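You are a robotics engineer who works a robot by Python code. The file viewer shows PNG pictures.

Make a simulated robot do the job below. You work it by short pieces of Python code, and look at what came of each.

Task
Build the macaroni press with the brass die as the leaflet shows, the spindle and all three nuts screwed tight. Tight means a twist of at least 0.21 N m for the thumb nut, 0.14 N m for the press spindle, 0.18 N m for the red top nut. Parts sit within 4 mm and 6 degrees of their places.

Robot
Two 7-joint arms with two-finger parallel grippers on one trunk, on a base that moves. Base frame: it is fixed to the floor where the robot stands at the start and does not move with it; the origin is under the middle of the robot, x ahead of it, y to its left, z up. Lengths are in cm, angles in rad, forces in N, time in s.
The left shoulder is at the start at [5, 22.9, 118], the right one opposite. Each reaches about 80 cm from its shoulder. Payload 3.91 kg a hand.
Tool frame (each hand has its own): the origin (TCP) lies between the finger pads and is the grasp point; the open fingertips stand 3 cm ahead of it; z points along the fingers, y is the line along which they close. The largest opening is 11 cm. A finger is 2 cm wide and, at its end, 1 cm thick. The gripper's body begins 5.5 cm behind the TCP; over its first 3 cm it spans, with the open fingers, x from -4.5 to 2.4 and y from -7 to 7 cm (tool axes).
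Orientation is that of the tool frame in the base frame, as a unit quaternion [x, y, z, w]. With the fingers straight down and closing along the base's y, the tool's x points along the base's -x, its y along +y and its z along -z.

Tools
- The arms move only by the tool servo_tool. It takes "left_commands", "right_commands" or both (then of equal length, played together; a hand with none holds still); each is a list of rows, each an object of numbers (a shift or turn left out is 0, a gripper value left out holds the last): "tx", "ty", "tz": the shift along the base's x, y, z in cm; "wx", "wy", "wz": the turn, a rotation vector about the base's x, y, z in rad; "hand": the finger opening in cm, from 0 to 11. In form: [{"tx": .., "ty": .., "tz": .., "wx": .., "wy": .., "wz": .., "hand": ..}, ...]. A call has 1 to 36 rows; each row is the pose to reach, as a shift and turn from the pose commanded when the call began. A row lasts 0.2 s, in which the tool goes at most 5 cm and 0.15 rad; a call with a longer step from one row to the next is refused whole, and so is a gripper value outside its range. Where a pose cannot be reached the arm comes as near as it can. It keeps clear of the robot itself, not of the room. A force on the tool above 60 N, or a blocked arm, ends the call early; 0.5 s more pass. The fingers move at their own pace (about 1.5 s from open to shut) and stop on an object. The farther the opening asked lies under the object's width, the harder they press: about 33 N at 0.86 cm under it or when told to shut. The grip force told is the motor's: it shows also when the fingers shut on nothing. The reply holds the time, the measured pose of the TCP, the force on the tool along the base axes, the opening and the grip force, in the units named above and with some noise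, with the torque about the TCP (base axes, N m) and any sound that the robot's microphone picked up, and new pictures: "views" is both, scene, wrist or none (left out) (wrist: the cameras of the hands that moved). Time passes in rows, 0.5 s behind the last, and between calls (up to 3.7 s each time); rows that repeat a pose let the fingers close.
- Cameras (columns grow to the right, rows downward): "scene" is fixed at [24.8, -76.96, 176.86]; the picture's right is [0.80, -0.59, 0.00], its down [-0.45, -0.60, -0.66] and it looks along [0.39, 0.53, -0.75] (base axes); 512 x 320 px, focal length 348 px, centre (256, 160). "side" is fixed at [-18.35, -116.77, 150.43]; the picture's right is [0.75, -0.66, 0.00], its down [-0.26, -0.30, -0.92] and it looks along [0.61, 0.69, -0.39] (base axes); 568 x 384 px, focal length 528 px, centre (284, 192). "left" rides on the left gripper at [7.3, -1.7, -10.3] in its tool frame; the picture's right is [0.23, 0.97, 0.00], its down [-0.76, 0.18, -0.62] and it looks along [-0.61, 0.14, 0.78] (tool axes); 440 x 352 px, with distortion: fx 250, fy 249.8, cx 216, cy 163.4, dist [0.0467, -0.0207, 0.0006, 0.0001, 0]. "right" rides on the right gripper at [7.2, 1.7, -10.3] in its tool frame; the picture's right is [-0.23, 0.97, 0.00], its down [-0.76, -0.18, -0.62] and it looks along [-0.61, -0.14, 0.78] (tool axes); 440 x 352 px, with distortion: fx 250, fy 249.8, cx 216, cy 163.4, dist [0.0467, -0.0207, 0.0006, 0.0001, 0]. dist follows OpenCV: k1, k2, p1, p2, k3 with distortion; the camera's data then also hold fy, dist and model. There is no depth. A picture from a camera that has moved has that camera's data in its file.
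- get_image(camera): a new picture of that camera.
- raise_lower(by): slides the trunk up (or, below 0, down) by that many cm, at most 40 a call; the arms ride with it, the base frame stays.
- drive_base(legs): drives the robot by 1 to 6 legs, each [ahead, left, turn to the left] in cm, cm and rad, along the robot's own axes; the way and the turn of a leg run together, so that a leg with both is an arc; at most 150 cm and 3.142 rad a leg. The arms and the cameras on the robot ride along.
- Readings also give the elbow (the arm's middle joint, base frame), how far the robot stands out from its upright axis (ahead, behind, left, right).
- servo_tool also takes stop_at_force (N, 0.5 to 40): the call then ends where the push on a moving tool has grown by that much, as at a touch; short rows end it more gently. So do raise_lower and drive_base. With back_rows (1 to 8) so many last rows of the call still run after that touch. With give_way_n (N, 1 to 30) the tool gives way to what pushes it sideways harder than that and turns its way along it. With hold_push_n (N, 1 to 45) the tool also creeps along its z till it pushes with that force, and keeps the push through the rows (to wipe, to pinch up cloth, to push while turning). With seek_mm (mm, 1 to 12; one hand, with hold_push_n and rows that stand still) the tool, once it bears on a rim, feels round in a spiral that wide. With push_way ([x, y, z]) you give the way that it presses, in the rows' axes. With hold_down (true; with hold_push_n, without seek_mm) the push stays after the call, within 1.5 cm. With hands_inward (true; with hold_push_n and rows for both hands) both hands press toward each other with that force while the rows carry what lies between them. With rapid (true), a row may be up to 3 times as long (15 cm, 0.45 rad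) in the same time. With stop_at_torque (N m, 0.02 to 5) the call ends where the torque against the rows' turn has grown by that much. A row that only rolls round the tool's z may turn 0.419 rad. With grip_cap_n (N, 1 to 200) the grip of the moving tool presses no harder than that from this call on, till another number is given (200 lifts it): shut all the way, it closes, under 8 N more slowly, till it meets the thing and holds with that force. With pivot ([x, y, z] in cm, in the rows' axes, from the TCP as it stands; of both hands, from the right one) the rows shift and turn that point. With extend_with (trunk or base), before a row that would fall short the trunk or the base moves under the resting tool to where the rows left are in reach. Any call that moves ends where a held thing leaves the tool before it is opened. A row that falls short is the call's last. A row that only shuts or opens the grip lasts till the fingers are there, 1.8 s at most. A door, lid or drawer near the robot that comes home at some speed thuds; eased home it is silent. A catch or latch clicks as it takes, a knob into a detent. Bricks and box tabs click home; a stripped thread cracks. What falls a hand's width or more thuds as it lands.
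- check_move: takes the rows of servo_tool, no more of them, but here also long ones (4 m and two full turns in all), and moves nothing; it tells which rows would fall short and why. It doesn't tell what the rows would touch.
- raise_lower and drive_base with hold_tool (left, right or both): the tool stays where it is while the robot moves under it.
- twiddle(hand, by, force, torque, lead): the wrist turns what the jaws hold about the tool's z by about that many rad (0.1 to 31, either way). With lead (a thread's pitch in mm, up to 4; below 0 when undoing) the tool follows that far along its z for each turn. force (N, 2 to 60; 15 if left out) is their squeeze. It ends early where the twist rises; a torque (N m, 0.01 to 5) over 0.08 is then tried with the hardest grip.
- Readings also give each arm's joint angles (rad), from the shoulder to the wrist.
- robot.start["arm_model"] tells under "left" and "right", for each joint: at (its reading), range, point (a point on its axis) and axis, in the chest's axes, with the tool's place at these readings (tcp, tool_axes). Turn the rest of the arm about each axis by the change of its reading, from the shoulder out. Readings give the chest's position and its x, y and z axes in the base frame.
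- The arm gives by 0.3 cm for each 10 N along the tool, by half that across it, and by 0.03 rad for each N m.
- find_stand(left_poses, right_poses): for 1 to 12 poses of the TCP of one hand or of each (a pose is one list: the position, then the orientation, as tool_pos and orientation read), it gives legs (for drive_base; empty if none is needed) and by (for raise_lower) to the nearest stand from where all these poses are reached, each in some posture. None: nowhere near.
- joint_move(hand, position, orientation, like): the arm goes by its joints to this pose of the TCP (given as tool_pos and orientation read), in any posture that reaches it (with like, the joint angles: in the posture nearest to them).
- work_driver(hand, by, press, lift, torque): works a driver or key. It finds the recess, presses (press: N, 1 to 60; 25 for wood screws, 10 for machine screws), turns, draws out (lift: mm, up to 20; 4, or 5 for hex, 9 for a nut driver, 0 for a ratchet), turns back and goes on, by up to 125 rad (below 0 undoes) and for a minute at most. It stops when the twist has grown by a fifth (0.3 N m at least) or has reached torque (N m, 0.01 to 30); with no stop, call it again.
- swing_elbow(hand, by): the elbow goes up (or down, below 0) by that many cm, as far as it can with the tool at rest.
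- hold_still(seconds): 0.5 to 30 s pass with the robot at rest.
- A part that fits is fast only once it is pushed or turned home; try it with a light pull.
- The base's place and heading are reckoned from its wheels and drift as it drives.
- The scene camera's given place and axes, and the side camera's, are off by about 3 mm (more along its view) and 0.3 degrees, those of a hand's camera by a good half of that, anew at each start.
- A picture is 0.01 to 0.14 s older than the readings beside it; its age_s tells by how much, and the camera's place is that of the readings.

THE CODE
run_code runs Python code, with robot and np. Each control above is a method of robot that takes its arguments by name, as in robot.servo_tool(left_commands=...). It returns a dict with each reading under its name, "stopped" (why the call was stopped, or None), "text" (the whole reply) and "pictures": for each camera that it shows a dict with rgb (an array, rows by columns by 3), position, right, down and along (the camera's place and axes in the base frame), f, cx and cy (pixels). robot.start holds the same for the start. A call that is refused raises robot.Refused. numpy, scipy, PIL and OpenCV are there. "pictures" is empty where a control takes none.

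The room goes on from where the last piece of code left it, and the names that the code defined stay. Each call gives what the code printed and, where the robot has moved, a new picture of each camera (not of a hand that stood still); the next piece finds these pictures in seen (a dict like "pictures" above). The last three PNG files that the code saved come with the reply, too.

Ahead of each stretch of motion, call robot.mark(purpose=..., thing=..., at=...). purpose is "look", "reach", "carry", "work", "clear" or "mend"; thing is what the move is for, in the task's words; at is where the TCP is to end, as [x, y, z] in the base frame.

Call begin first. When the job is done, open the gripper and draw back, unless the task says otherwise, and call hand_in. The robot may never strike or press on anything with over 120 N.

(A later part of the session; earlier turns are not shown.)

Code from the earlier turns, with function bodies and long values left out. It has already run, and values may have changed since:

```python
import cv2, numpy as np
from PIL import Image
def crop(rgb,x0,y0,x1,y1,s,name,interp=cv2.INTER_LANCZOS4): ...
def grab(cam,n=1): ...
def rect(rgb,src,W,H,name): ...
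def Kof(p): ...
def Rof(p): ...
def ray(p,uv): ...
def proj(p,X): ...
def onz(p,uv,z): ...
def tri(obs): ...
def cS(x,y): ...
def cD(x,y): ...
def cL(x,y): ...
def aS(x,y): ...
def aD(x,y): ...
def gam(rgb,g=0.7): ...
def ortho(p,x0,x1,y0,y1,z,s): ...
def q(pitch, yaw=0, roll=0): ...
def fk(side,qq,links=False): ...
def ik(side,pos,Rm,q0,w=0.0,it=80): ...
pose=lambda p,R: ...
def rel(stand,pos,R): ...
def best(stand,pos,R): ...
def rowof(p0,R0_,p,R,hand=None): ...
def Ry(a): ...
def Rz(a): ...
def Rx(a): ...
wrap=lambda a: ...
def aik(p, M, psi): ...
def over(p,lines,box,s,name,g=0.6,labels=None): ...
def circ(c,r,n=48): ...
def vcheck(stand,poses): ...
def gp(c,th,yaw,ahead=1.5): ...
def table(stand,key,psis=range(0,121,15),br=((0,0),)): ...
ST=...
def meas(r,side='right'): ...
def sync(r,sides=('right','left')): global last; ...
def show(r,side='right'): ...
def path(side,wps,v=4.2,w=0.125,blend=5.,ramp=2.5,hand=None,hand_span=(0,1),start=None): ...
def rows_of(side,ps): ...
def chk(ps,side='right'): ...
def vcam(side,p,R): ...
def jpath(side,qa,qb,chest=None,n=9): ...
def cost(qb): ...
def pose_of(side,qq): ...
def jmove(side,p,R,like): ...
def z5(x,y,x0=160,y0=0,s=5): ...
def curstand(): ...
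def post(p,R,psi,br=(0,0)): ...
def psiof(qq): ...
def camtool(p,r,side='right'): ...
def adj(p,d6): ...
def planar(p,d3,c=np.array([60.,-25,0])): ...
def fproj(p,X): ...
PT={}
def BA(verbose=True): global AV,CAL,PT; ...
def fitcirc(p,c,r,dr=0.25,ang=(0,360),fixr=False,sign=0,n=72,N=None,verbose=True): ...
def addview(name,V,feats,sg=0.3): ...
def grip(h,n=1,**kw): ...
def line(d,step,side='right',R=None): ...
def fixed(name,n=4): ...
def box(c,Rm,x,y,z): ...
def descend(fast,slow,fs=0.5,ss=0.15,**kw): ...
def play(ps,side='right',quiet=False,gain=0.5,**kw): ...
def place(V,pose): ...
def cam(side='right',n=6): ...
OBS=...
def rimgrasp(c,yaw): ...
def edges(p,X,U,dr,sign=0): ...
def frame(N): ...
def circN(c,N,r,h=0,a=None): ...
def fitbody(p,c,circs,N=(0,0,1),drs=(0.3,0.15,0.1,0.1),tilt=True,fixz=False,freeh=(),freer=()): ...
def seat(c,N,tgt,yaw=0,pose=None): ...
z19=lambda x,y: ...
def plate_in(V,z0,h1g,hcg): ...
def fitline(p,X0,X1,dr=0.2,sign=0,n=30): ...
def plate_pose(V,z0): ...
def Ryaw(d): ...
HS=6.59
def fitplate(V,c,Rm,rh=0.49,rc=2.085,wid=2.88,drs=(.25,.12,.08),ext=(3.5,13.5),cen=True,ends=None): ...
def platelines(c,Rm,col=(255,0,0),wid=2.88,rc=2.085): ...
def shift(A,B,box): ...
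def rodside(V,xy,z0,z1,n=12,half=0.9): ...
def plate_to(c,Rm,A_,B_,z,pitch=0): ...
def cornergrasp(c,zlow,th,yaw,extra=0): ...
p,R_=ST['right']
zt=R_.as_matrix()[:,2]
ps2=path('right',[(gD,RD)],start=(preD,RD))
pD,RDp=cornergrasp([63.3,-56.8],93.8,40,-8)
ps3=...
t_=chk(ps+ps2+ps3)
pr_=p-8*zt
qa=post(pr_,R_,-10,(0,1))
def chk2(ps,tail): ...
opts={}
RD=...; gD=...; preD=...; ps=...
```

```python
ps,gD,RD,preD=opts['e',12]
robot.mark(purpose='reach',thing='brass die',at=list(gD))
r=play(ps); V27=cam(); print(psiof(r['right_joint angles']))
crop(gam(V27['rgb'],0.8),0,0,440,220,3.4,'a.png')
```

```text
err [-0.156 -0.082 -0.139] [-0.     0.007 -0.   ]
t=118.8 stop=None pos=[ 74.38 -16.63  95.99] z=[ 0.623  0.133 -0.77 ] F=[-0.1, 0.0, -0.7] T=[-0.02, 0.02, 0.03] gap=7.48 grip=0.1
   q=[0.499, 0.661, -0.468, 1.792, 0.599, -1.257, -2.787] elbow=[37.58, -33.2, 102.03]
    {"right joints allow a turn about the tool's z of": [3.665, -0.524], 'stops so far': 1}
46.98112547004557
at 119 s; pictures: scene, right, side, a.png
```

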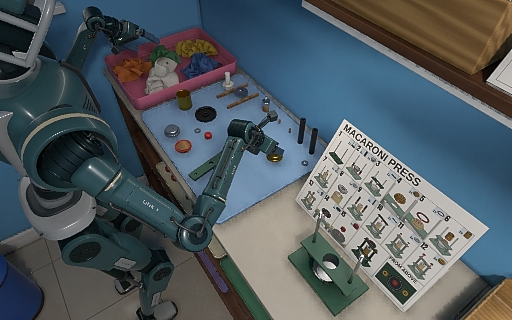

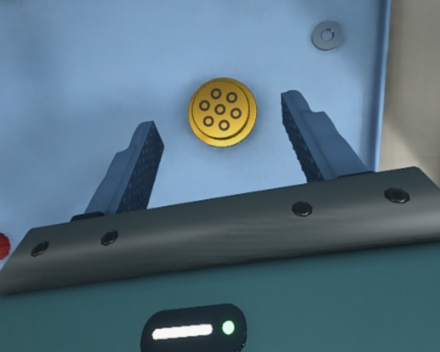

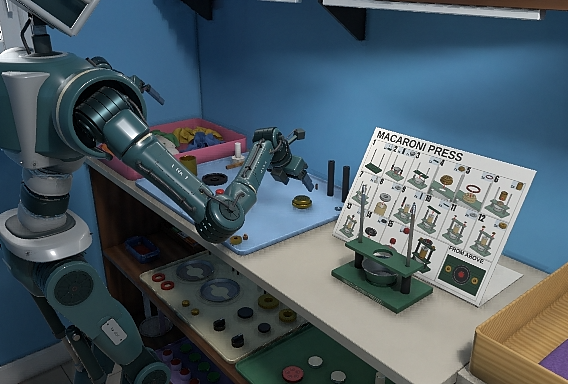

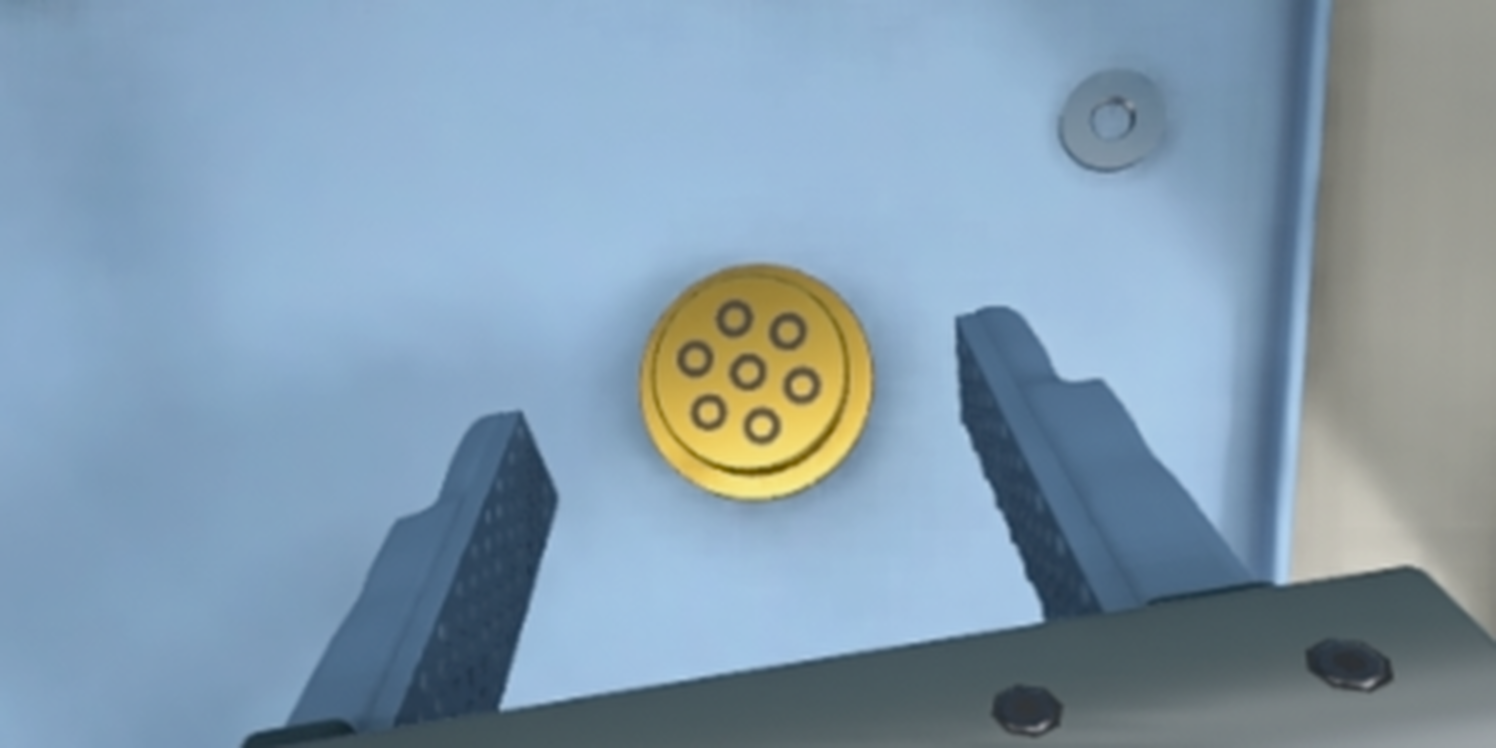

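```python
cd,rd=fitcirc(V27,onz(V27,cL(748,371),88.97),0.33,dr=0.14,sign=1)
cf,rf=fitcirc(V27,[cd[0],cd[1],87.8],2.85,dr=0.2,ang=(-60,60))
cbo,rbo=fitcirc(V27,[cd[0],cd[1],88.97],2.25,dr=0.15,ang=(120,250),sign=-1)
fitbody(V27,[cd[0],cd[1],87.8],[(2.85,0,[(-70,60)],0),(2.85,-0.7,[(130,230)],0)],drs=(.12,.08),tilt=False,freeh=(1,),freer=(0,),fixz=True)
cw,rw=fitcirc(V27,onz(V27,cL(1113,119),86.55),1.2,dr=0.2,ang=(60,220),sign=-1); cw2,rw2=fitcirc(V27,onz(V27,cL(1113,119),86.55),0.5,dr=0.12)
addview('V27',V27,{'die':proj(V27,cd),'wash2':proj(V27,cw2)},0.25); BA(False); print(PT['die'],PT['wash2'])
gD,RD=cornergrasp(cd,87.15,40,12)
ps1=path('right',[(gD+[0,0,2],RD),(gD,RD)],v=2.8,blend=2)
stopD=pD+Ryaw(-8).apply([-7,0,2.5])
for mid in ([([66,-25,99],q(40,6,180)),([56,-42,100],q(40,-4,180))],[([66,-25,99],q(40,-5,180)),([56,-42,100],q(40,-15,180))]):
    ps3=path('right',[(gD+[0,0,6],RD)]+mid+[(stopD,RDp)],start=(gD,RD),blend=[3,8,6])
    print(len(ps3),chk2(ps1+ps3,[(pD+[0,0,2],RDp),(pD,RDp)]))
```

```text
circle [ 78.174 -15.606  88.97 ] r 0.43 res 0.005 n 72
   circle [ 78.148 -15.61   87.8  ] r 2.954 res 0.006 n 24
   circle [ 78.144 -15.628  88.97 ] r 2.203 res 0.001 n 26
   body [ 78.184 -15.617  87.8  ] tilt deg [ 0. -0.] h [np.float64(-0.0), np.float64(0.1)] r [np.float64(2.921), np.float64(2.85)] res 0.0052
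   circle [ 84.761 -23.978  86.55 ] r 1.082 res 0.007 n 32
   circle [ 84.882 -24.078  86.55 ] r 0.47 res 0.027 n 72
[ 78.125 -15.752  89.023] [ 84.774 -24.202  86.589]
16 every row is in reach
16 every row is in reach
at 119 s; pictures: scene, side
```

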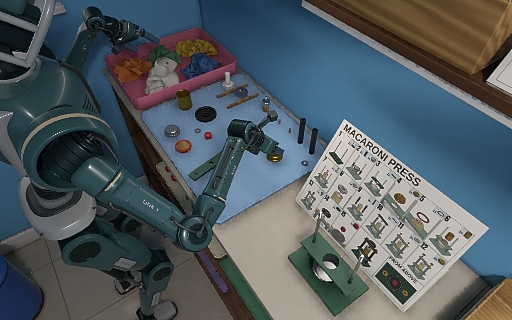

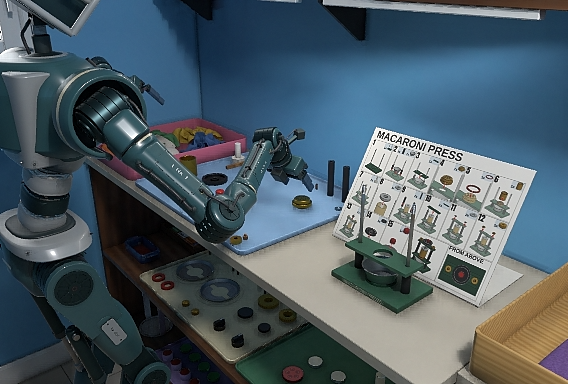

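```python
r=play(ps1,gain=0.3); r=grip(4.8); V28=cam()
cd2,_=fitcirc(V28,onz(V28,proj(V28,cd),88.97),0.43,dr=0.14,sign=1,fixr=True); print(cd2-ST['right'][0])
p,R_=ST['right']
ps3=path('right',[(p+[0,0,6],R_),([66,-25,99],q(40,6,180)),([55.5,-42,100],q(40,-4,180)),(stopD,RDp)],blend=[3,8,6],v=3.8)
t_=chk2(ps3,[(pD+[0,0,2],RDp),(pD,RDp)]); print(t_)
if 5.5<r['right_finger_gap']<6.1 and t_.startswith('every'):
    robot.mark(purpose='carry',thing='brass die into the die plate',at=list(pD))
    r=play(ps3); V29=cam(); print(psiof(r['right_joint angles']))
    over(V29,[(circ([63.35,-56.82,93.65],2.1),(255,0,0))],(90,0,350,210),5,'a.png',0.8)
```

```text
err [ 0.104  0.044 -0.119] [-0.     0.009 -0.   ]
t=120.2 stop=None pos=[ 77.11 -15.81  90.01] z=[ 0.622  0.133 -0.772] F=[1.1, -0.1, 0.0] T=[0.0, 0.0, 0.03] gap=7.48 grip=0.0
   q=[0.56, 0.648, -0.644, 1.583, 0.583, -1.047, -2.758] elbow=[38.78, -32.82, 102.28]
    {"right joints allow a turn about the tool's z of": [3.491, -1.571], 'stops so far': 1}
t=121.0 stop=None pos=[ 77.11 -15.81  90.  ] z=[ 0.622  0.132 -0.772] F=[1.0, 1.1, 0.0] T=[0.0, -0.01, 0.03] gap=5.74 grip=29.4
   q=[0.559, 0.648, -0.644, 1.583, 0.583, -1.047, -2.758] elbow=[38.78, -32.82, 102.28]
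    {"right joints allow a turn about the tool's z of": [3.491, -1.571], 'stops so far': 1}
   circle [ 78.114 -15.591  88.97 ] r 0.43 res 0.01 n 72
[ 1.077  0.251 -1.123]
every row is in reach
   err [0.015 0.1   0.181] [ 0.001  0.007 -0.001]
t=124.9 stop=None pos=[ 55.2  -55.56  99.46] z=[ 0.631 -0.09  -0.771] F=[0.2, -0.3, -3.4] T=[0.03, 0.02, 0.01] gap=5.74 grip=29.5
   q=[-0.058, 2.079, -0.93, 1.656, 0.607, 0.223, -1.724] elbow=[26.23, -43.15, 136.19]
    {"right joints allow a turn about the tool's z of": [5.236, -2.618], 'stops so far': 1}
151.0308509015619
at 125 s; pictures: scene, right, side, a.png
```

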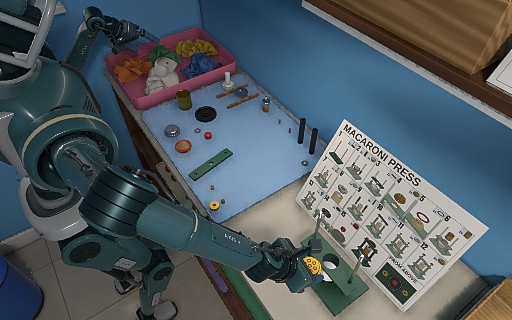

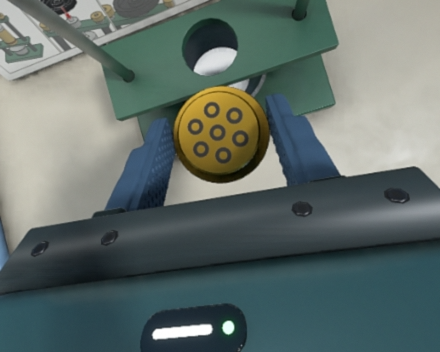

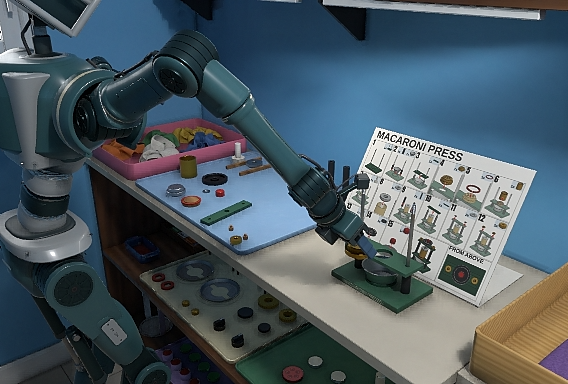

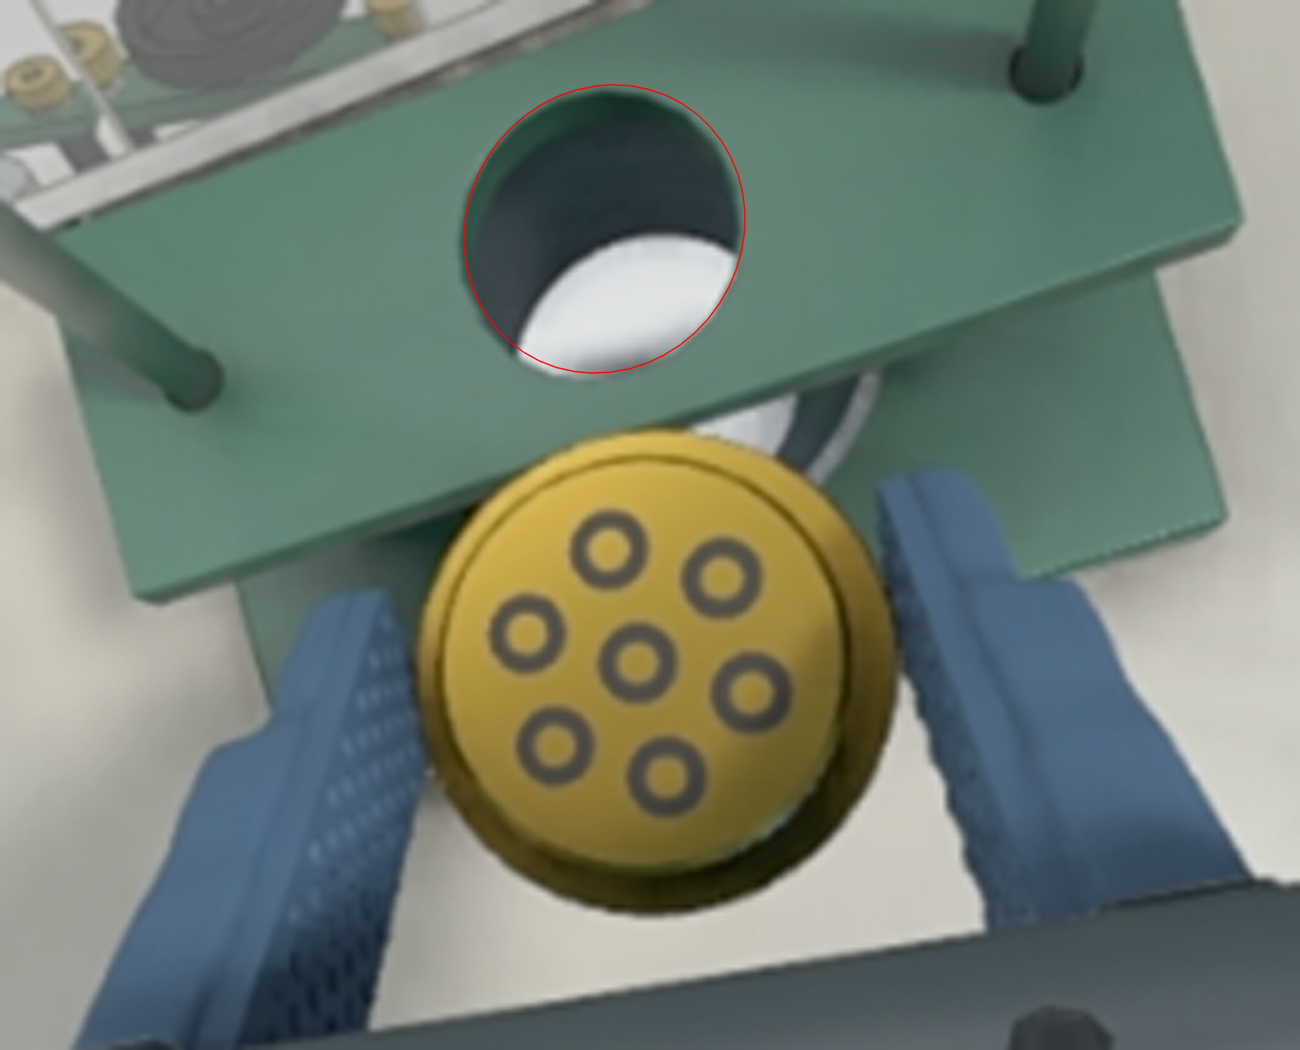

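```python
tp,Rt=ST['right']
def diefit(V,z):
    c0,_=fitcirc(V,onz(V,[217,132],z),0.43,dr=0.12,sign=1,fixr=True)
    c1,_=fitcirc(V,c0-[0,0,1.17],2.93,dr=0.12,ang=[(-50,50),(130,230)],fixr=True); return c0,c1
a0,a1=diefit(V28,88.97); print(a1-a0)
d0,d1=diefit(V29,tp[2]-1.1); print(d1-d0,d0-tp)
ch,rh=fitcirc(V29,[63.3,-56.8,93.65],2.1,dr=0.15)
ch_,rh_=fitcirc(V29,[63.3,-56.8,93.65],2.1,dr=0.15,ang=(60,300))
fitcirc(V29,onz(V29,z5(192,380,90,0,5),93.65),0.49,dr=0.12,ang=(150,330)); fitcirc(V29,onz(V29,z5(1045,70,90,0,5),93.65),0.49,dr=0.12,ang=(70,250))
dd=(ch_-d1)[:2]; zs=tp[2]-(d0[2]-2.67-93.65)   # spigot's foot level with the plate's top
tg=np.r_[tp[:2]+dd,zs+0.5]; print(tg)
ps=path('right',[(tg+[0,0,1.3],Rt),(tg,Rt)],v=2.8,blend=1.5); print(chk2(ps,[(tg-[0,0,1.5],Rt)]))
```

```text
circle [ 78.114 -15.591  88.97 ] r 0.43 res 0.008 n 72
   circle [ 78.19  -15.558  87.8  ] r 2.93 res 0.044 n 40
[ 0.076  0.033 -1.17 ]
   circle [ 56.299 -55.747  98.27 ] r 0.43 res 0.013 n 72
   circle [ 56.365 -55.748  97.1  ] r 2.93 res 0.025 n 40
[ 0.066 -0.001 -1.17 ] [ 1.107 -0.137 -1.1  ]
   circle [ 63.295 -56.729  93.65 ] r 2.09 res 0.009 n 72
   circle [ 63.299 -56.728  93.65 ] r 2.093 res 0.011 n 48
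   circle [ 63.525 -50.145  93.65 ] r 0.5 res 0.009 n 36
   circle [ 63.075 -63.332  93.65 ] r 0.504 res 0.004 n 36
[ 62.127 -56.59   97.92 ]
every row is in reach
at 125 s; pictures: scene, side
```

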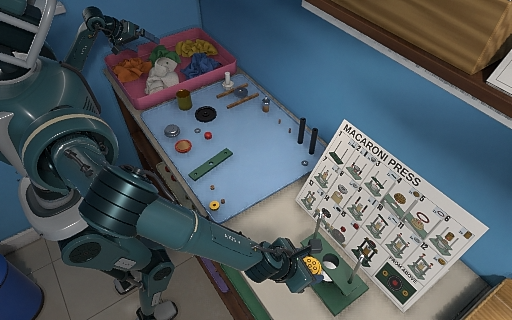

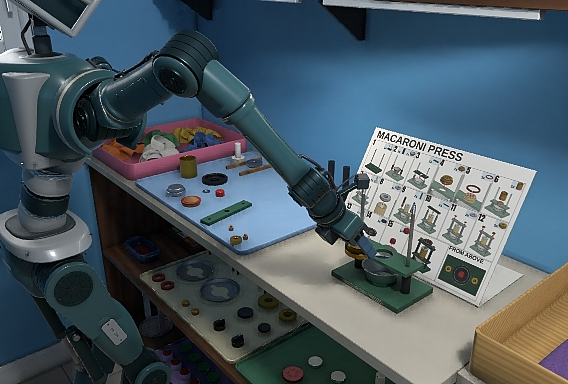

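```python
tg[:2]=tp[:2]+(ch_-(0.7*d0+0.3*d1))[:2]
r=play(path('right',[(tg+[0,0,1.3],Rt),(tg,Rt)],v=2.8,blend=1.5),gain=0); V30=cam()
def presscentre(V,z=93.65,guess=(63.3,-56.74),angA=(150,330),angB=(70,250)):
    g_=np.r_[guess,z]; u=np.array([0.037,0.9993,0])*HS
    a,_=fitcirc(V,g_+u,0.5,dr=0.2,ang=angA,fixr=True); b,_=fitcirc(V,g_-u,0.5,dr=0.2,ang=angB,fixr=True); return (a+b)/2,a,b
over(V30,[(circ([63.525,-50.145,93.65],0.5),(255,0,0)),(circ([63.075,-63.332,93.65],0.5),(255,0,0))],(60,60,380,210),4.5,'a.png',0.8)
print(presscentre(V30,angA=(170,350),angB=(20,200))); d0b,_=diefit(V30,tg[2]-1.1)
```

```text
err [0.077 0.06  0.01 ] [0.001 0.001 0.002]
t=126.6 stop=None pos=[ 62.25 -56.53  97.93] z=[ 0.633 -0.087 -0.769] F=[-0.8, 0.1, -3.1] T=[-0.01, 0.05, -0.01] gap=5.74 grip=29.3
   q=[-0.534, 2.056, -0.51, 1.417, 0.604, 0.265, -1.585] elbow=[32.55, -43.01, 133.85]
    {"right joints allow a turn about the tool's z of": [5.061, -2.618], 'stops so far': 1}
   circle [ 63.583 -50.32   93.65 ] r 0.5 res 0.032 n 36
   circle [ 63.114 -63.253  93.65 ] r 0.5 res 0.007 n 36
(array([ 63.349, -56.786,  93.65 ]), array([ 63.583, -50.32 ,  93.65 ]), array([ 63.114, -63.253,  93.65 ]))
   circle [ 63.278 -56.728  96.82 ] r 0.43 res 0.012 n 72
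   circle [ 63.265 -56.73   95.65 ] r 2.93 res 0.035 n 40
at 127 s; pictures: scene, right, side, a.png
```

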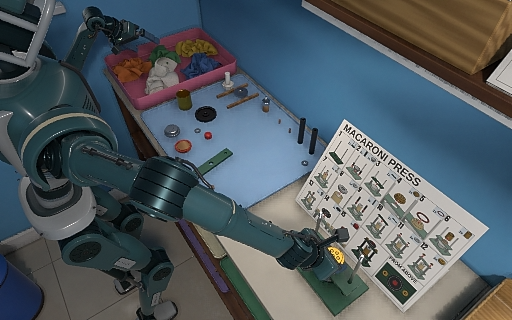

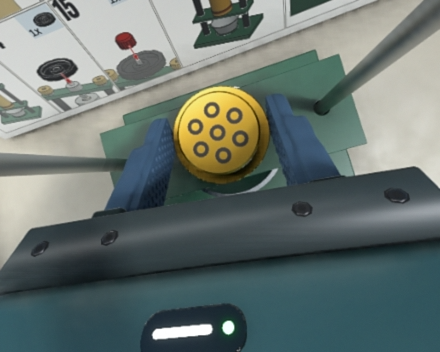

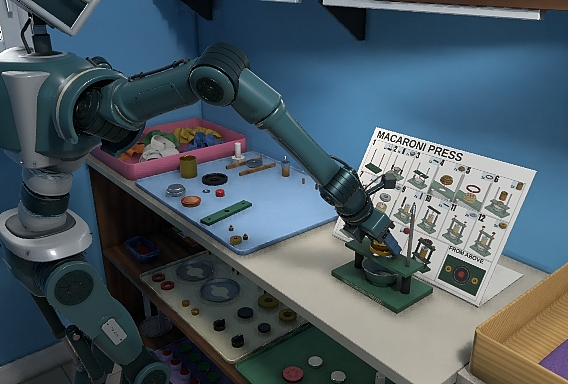

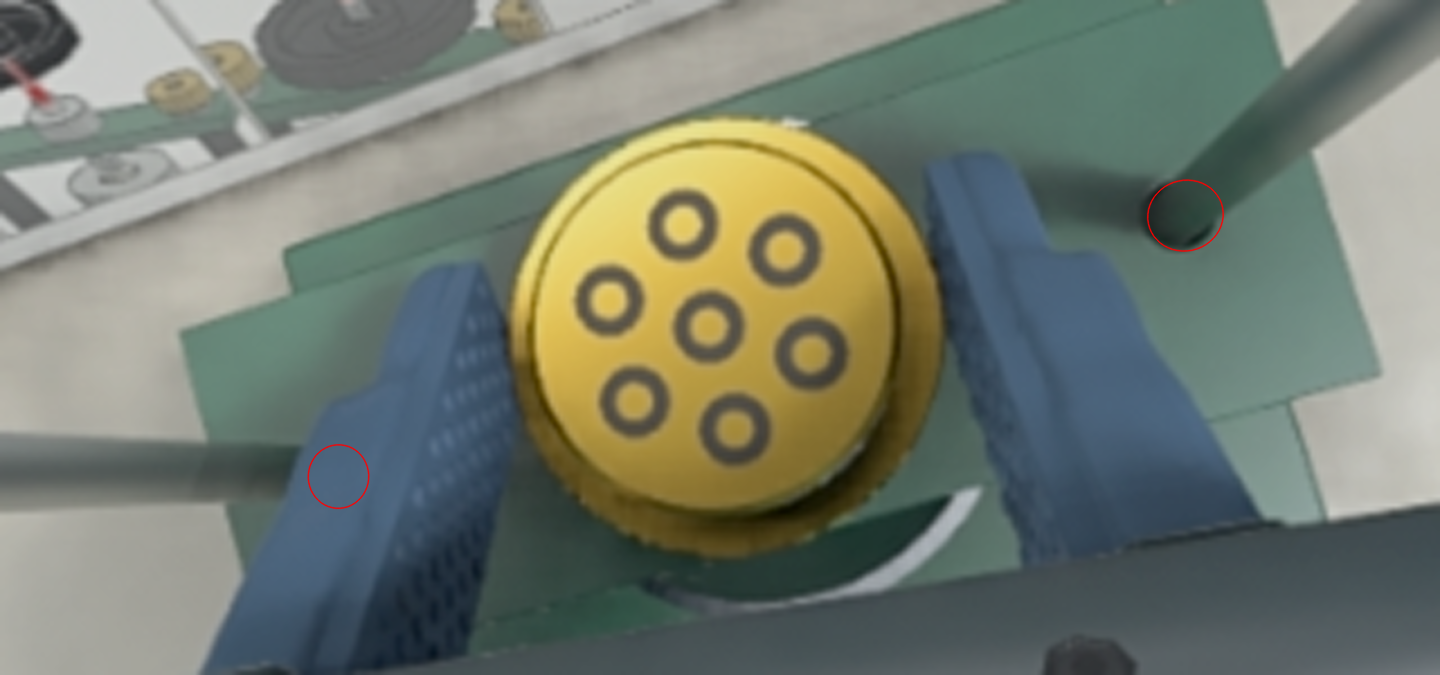

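```python
def lower(dxy,total,first=0.25,ss=0.15,F=3.0,**kw):
    p,R_=ST['right']; n=int(np.ceil((total-first)/ss)); zs=[first+(total-first)*k/n for k in range(n+1)]
    return play([(p+[dxy[0],dxy[1],-z],R_,None) for z in zs],stop_at_force=F,gain=0,**kw)
r=lower([0.05,0.06],1.9,F=4.5); print('sank',tg[2]-r['right_tool_pos'][2])
```

```text
t=128.9 stop=stopped in row 9 (right hand): the force on the tool changed by as much as was asked; the commanded pose now lies on the row's line, as far along as the tool got pos=[ 62.18 -56.59  96.82] z=[ 0.634 -0.09  -0.768] F=[0.1, 0.1, -1.4] T=[0.0, -0.03, -0.03] gap=5.74 grip=28.9
   q=[-0.562, 2.023, -0.471, 1.403, 0.588, 0.248, -1.593] elbow=[32.35, -43.11, 132.8]
    {"right joints allow a turn about the tool's z of": [5.061, -2.618], 'stops so far': 1, 'stopped in row 9 (right hand)': "the force on the tool changed by as much as was asked; the commanded pose now lies on the row's line, as far along as the tool got"}
sank 1.1000000000000085
at 129 s; pictures: scene, right, side
```

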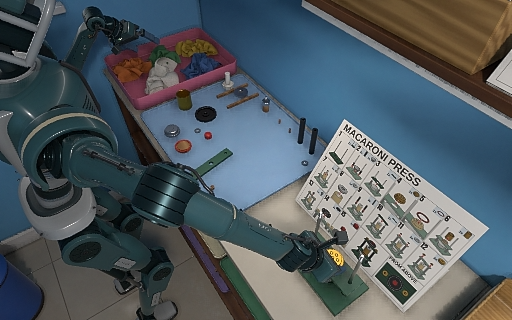

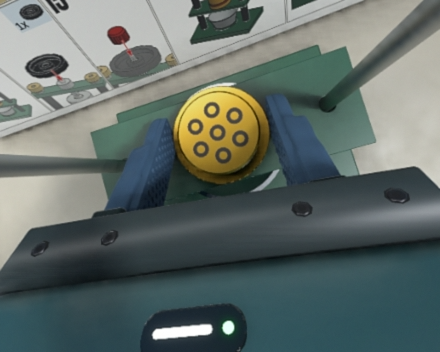

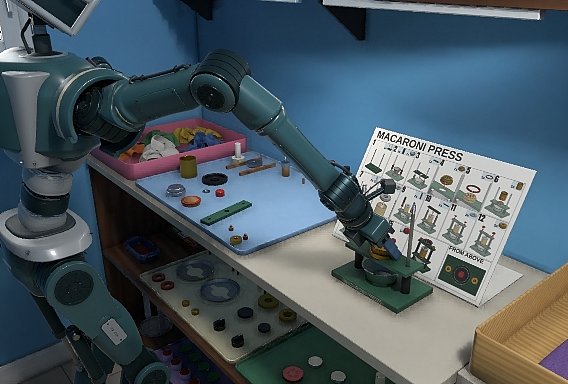

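```python
s0=PT['seal']; print(s0)
for nm_ in('L0','R2'):
    fitcirc(AV[nm_],s0,2.95,dr=0.3,ang=(-80,80)); fitcirc(AV[nm_],s0,2.4,dr=0.3)
L=[(circ([s0[0],s0[1],z],r_),col) for z,r_,col in((87.4,2.95,(255,255,0)),(86.9,2.95,(0,255,0)),(86.3,2.6,(0,0,255)))]
def bx(p,X,w,h):
    u=proj(p,X).astype(int); x0=max(0,u[0]-w//2);y0=max(0,u[1]-h//2); return (x0,y0,x0+w,y0+h)
rows=[]
for LL in (L,[]):
    rows.append(np.hstack([over(AV['L0'],LL,bx(AV['L0'],s0,54,54),8,None,0.8),over(AV['D'],LL,bx(AV['D'],s0,27,27),16,None,0.8),over(AV['S'],LL,bx(AV['S'],s0,27,27),16,None,0.8)]))
Image.fromarray(np.vstack(rows)).save('a.png')
```

```text
[55.037  7.097 87.407]
   circle [55.186  7.14  87.407] r 2.94 res 0.011 n 32
   circle [55.194  7.126 87.407] r 2.19 res 0.018 n 72
   circle [55.011  7.152 87.407] r 3.056 res 0.013 n 32
   circle [55.16   7.211 87.407] r 2.179 res 0.013 n 72
at 129 s; pictures: a.png
```

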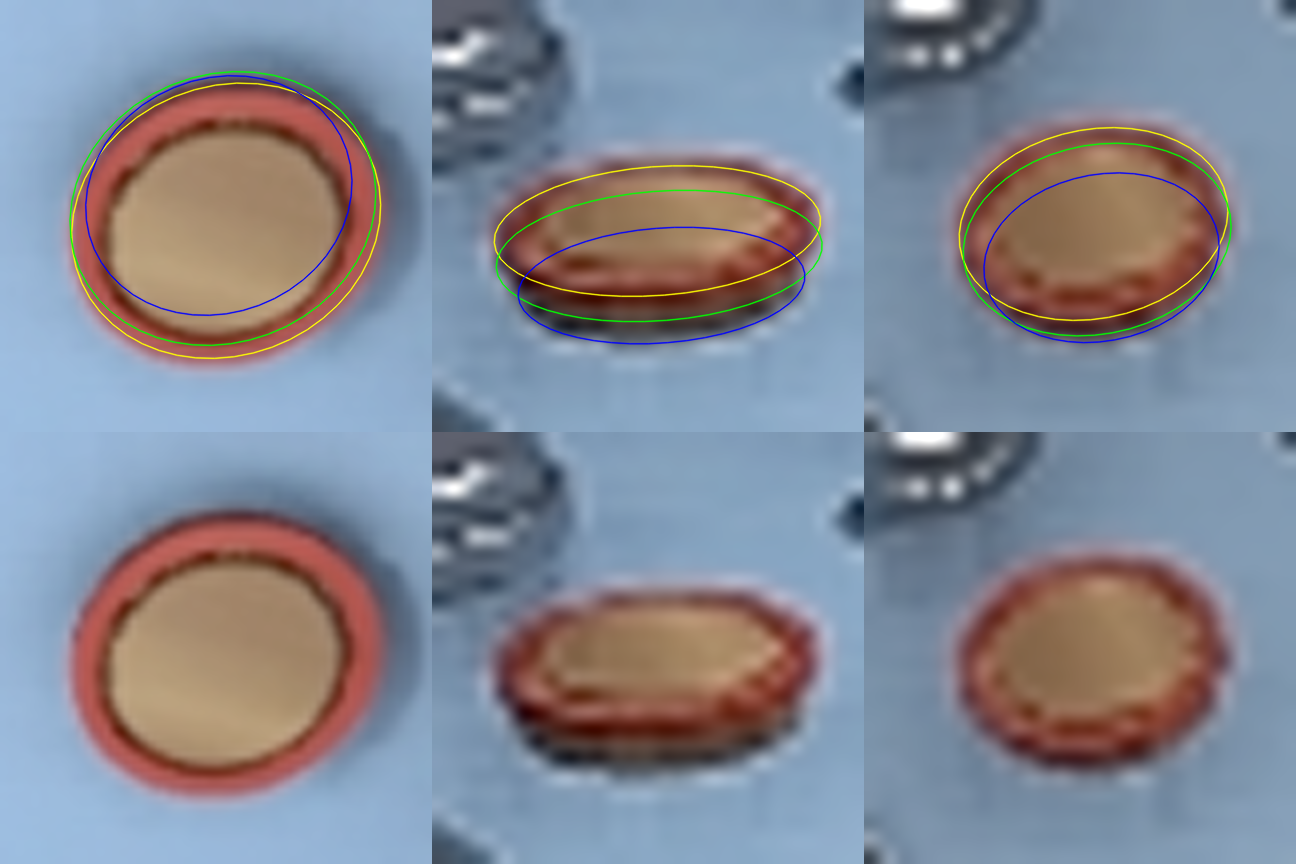

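```python
robot.mark(purpose='clear',thing='brass die in the plate',at=[56,-55.7,101])
r=grip(7.2); V31=cam()
p,R_=ST['right']; zt=R_.as_matrix()[:,2]
pS,RSp=cornergrasp([63.3,-56.75],94.4,40,-8); stopS=pS+Ryaw(-8).apply([-7,0,3.0])
opts={}
for yw in (35,55,75):
    gS,RS=cornergrasp([55.15,7.15],86.95,40,yw); preS=gS+Ryaw(yw).apply([-2.5,0,6])
    ps=path('right',[(p-6*zt+[-2,0,0],R_),([54,-35,101],q(40,10,180)),(preS,RS)],blend=[3,8]); opts[yw]=(ps,gS,RS,preS)
    print(yw,len(ps),chk2(ps,[]),'|',chk2(ps,[(gS,RS),(gS+[0,0,6],RS),([54,-15,99],q(40,yw/2,180)),([54,-40,101],q(40,0,180)),(stopS,RSp),(pS,RSp)]))
```

```text
t=129.5 stop=None pos=[ 62.2  -56.61  96.84] z=[ 0.634 -0.09  -0.768] F=[-0.3, 0.0, 0.1] T=[-0.02, 0.02, 0.01] gap=7.22 grip=0.0
   q=[-0.564, 2.023, -0.469, 1.401, 0.588, 0.248, -1.593] elbow=[32.35, -43.11, 132.8]
    {"right joints allow a turn about the tool's z of": [5.061, -2.618], 'stops so far': 1}
35 19 right hand would fall short: row 12, 13, 14, 15, 16, 17, 18, 19 (row 12: joint 4 at its end (1 is at the shoulder); short by 2.2 cm and 0.017 rad; ano | right hand would fall short: row 12, 13, 14, 15, 16, 17, 18, 19, 22, 23 (row 12: joint 4 at its end (1 is at the shoulder); short by 2.2 cm and 0.017 
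55 19 every row is in reach | every row is in reach
75 19 every row is in reach | right hand would fall short: row 24, 25 (row 24: joint 7 at its end (1 is at the shoulder); short by 7.5 cm and 0.07 rad; another posture of the arm r
at 130 s; pictures: scene, right, side
```

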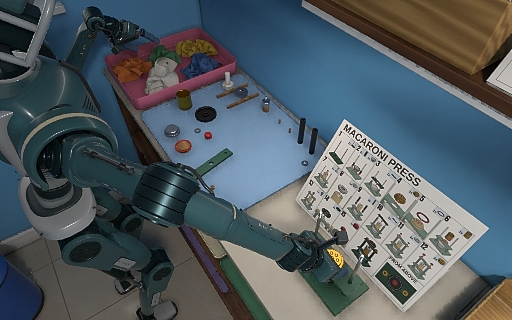

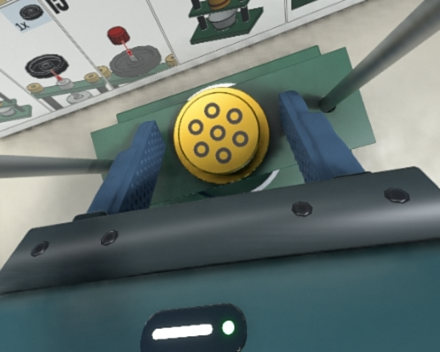

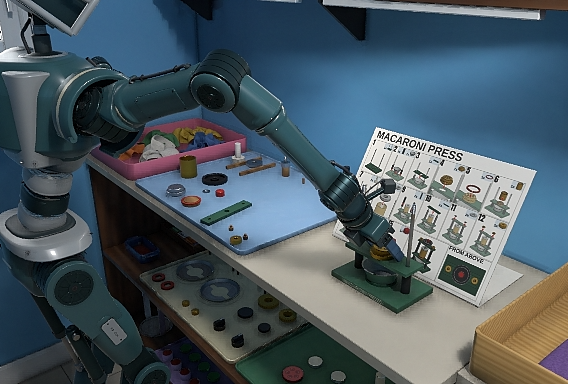

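```python
_,gS,RS,preS=opts[55]
ps=path('right',[(p-6*zt+[-2,0,0],R_),([56,-38,100],q(40,5,180)),([59,-14,98],q(40,32,180)),(preS,RS)],blend=[3,8,8],hand=7.6,hand_span=(0.6,1))
t_=chk2(ps,[(gS,RS),(gS+[0,0,6],RS),([59,-15,98],q(40,27,180)),([55,-40,101],q(40,0,180)),(stopS,RSp),(pS,RSp)]); print(len(ps),t_)
if not t_.startswith('every'): ps=opts[55][0]
robot.mark(purpose='reach',thing='red seal ring',at=list(gS))
r=play(ps); V32=cam(); print(psiof(r['right_joint angles']))
over(V32,[(circ([55.15,7.15,87.5],r_),(255,255,0)) for r_ in(3.0,2.4)],(0,0,440,220),3.4,'a.png',0.8)
```

```text
19 every row is in reach
   err [ 0.059 -0.034  0.021] [-0.005  0.001  0.001]
t=135.8 stop=None pos=[53.09  4.09 95.95] z=[ 0.368  0.523 -0.769] F=[0.5, -0.1, 0.0] T=[0.01, -0.02, -0.01] gap=7.63 grip=0.0
   q=[0.963, 0.808, -1.464, 2.339, 0.628, -1.037, -2.477] elbow=[43.13, -35.91, 110.35]
    {"right joints allow a turn about the tool's z of": [4.538, -1.745], 'stops so far': 1}
75.54392812418097
at 136 s; pictures: scene, right, side, a.png
```

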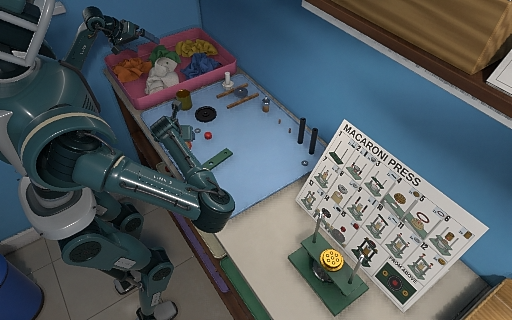

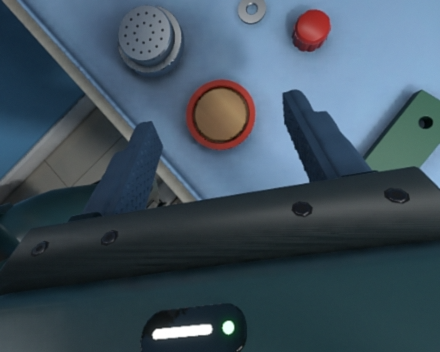

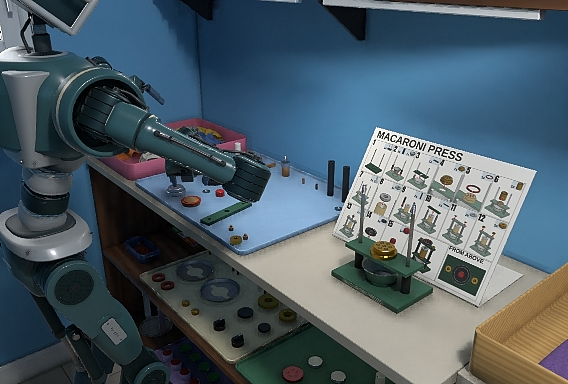

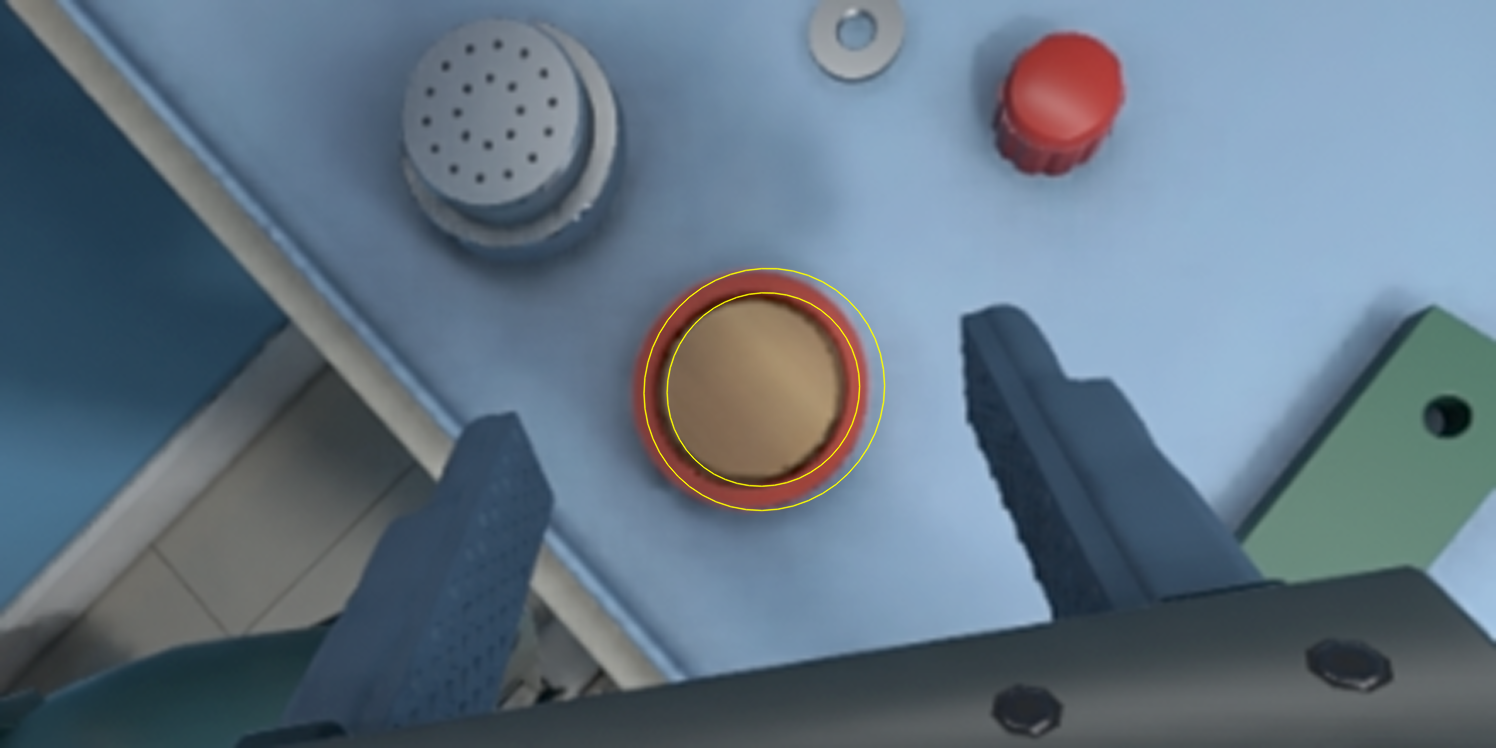

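```python
so,ro=fitcirc(V32,onz(V32,cL(751,388),87.45),2.93,dr=0.15,ang=(-60,170)); si,ri=fitcirc(V32,so,2.4,dr=0.12,sign=1)
w1,rw1=fitcirc(V32,onz(V32,cL(855,30),86.58),0.48,dr=0.12); print(w1)
for nm_ in('L0','R2'):
    c_,_=fitcirc(AV[nm_],[55.15,7.15,87.45],2.2,dr=0.2,sign=-1); OBS[:]=[o for o in OBS if not(o[0]=='seal' and o[1]==nm_)]+[('seal',nm_,proj(AV[nm_],c_),0.3)]
sb,_=fitcirc(V32,so,2.2,dr=0.12,sign=-1)
addview('V32',V32,{'seal':proj(V32,sb),'wash1':proj(V32,w1),'bar h3':cL(1447,416)},0.25); BA(False); print(PT['seal'],PT['wash1'],PT['bar h3'],AV['V32']['position']-V32['position'])
```

```text
circle [54.919  7.406 87.45 ] r 2.95 res 0.006 n 46
   circle [54.925  7.364 87.45 ] r 2.458 res 0.016 n 72
   circle [63.287 12.014 86.58 ] r 0.524 res 0.005 n 72
[63.287 12.014 86.58 ]
   circle [55.198  7.121 87.45 ] r 2.175 res 0.015 n 72
   circle [55.148  7.19  87.45 ] r 2.178 res 0.014 n 72
   circle [54.944  7.404 87.45 ] r 2.182 res 0.021 n 72
[55.041  7.109 87.609] [63.39  11.77  86.592] [65.23  -4.621 87.381] [ 0.117 -0.223  0.099]
at 136 s; pictures: none, as the robot has not moved
```

```python
gS,RS=cornergrasp(so,86.9,40,55)
r=play(path('right',[(gS+[0,0,2],RS),(gS,RS)],v=2.6,blend=2,hand=7.2),gain=0.3); r=grip(5.3); V33=cam()
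so2,_=fitcirc(V33,so,2.95,dr=0.2,ang=[(-10,110),(190,290)],fixr=True); print(so2-ST['right'][0])
p,R_=ST['right']
ps3=path('right',[(p+[0,0,5.5],R_),([59,-15,98],q(40,27,180)),([55,-40,101],q(40,0,180)),(stopS,RSp)],blend=[2.5,8,6],v=3.8)
t_=chk2(ps3,[(pS+[0,0,2],RSp),(pS,RSp)]); print(t_)
crop(gam(V33['rgb'],0.8),130,60,310,210,6,'a.png')
```

```text
err [-0.084 -0.058  0.061] [-0.     0.007  0.004]
t=137.4 stop=None pos=[54.15  6.37 89.94] z=[ 0.361  0.528 -0.769] F=[0.2, -0.7, 0.2] T=[-0.03, 0.03, -0.02] gap=7.22 grip=0.0
   q=[0.867, 0.703, -1.525, 2.15, 0.497, -0.93, -2.48] elbow=[42.9, -33.29, 107.01]
    {"right joints allow a turn about the tool's z of": [3.84, -1.745], 'stops so far': 1}
t=138.5 stop=None pos=[54.22  6.49 89.85] z=[ 0.363  0.529 -0.767] F=[-0.3, 0.0, 0.2] T=[0.01, -0.01, -0.01] gap=5.79 grip=19.7
   q=[0.869, 0.703, -1.524, 2.154, 0.497, -0.932, -2.478] elbow=[43.28, -33.43, 107.13]
    {"right joints allow a turn about the tool's z of": [3.84, -1.745], 'stops so far': 1}
   circle [54.855  7.382 87.45 ] r 2.95 res 0.007 n 44
[ 0.646  0.972 -2.447]
every row is in reach
at 139 s; pictures: scene, right, side, a.png
```

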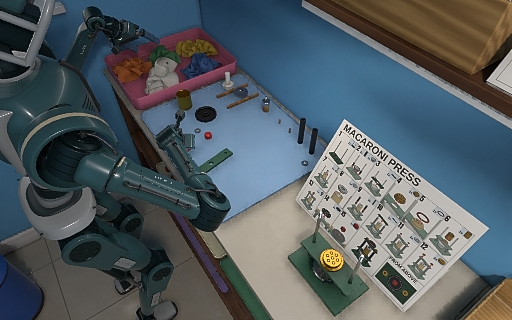

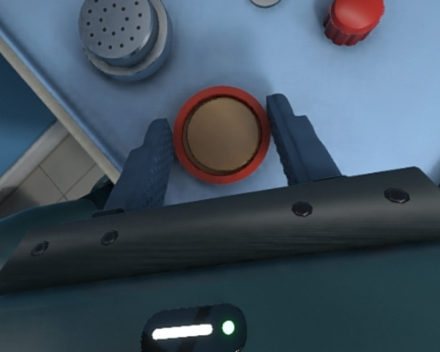

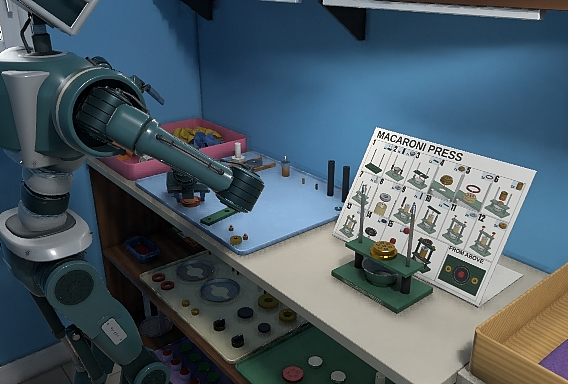

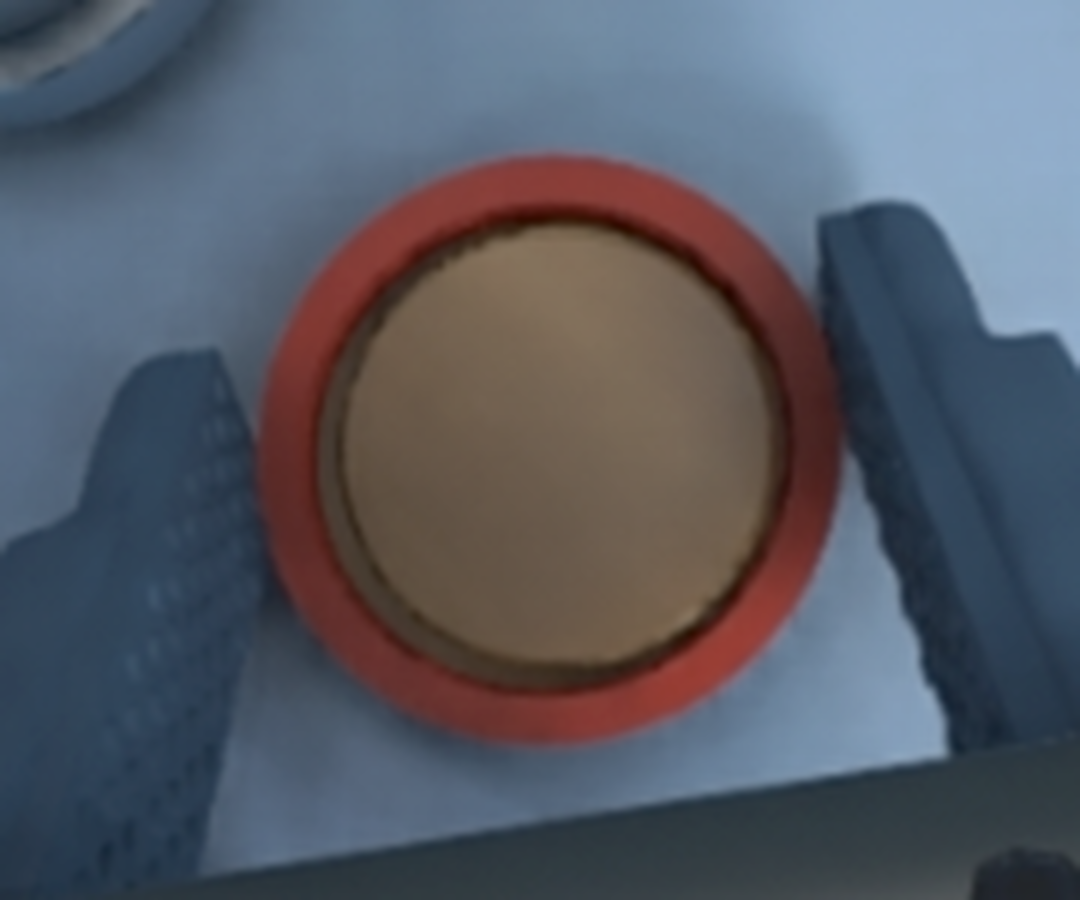

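```python
robot.mark(purpose='carry',thing='red seal ring onto the brass die',at=list(pS))
r=play(ps3); V34=cam(); print(psiof(r['right_joint angles']))
tp,Rt=ST['right']
SC=[(2.95,0,[(-70,60),(120,230)],0),(2.41,0,[(100,260)],0)]
so3,_=fitcirc(V34,tp+[1.15,-0.15,-2.45],2.95,dr=0.2,ang=[(-70,60),(120,230)]); print(so3-tp)
dc,_=fitcirc(V34,[63.3,-56.75,95.7],0.43,dr=0.2,sign=1,fixr=True)
over(V34,[(circ(so3,r_),(255,255,0)) for r_ in(2.95,2.41)]+[(circ(dc,r_),(255,0,0)) for r_ in(.43,2.2)],(90,0,350,210),5,'a.png',0.8)
```

```text
err [-0.195  0.06  -0.389] [-0.001 -0.002  0.001]
t=143.6 stop=None pos=[ 54.99 -55.55  99.99] z=[ 0.638 -0.089 -0.765] F=[0.5, 1.3, 0.7] T=[-0.03, -0.03, 0.0] gap=5.79 grip=19.3
   q=[-0.265, 2.185, -0.904, 1.667, 1.121, 0.354, -2.112] elbow=[29.85, -41.27, 138.78]
    {"right joints allow a turn about the tool's z of": [5.236, -2.618], 'stops so far': 1}
163.32230667958396
   circle [ 56.269 -55.71   97.735] r 2.975 res 0.007 n 48
[ 1.181 -0.13  -2.45 ]
   circle [ 63.402 -56.742  95.7  ] r 0.43 res 0.006 n 72
at 144 s; pictures: scene, right, side, a.png
```

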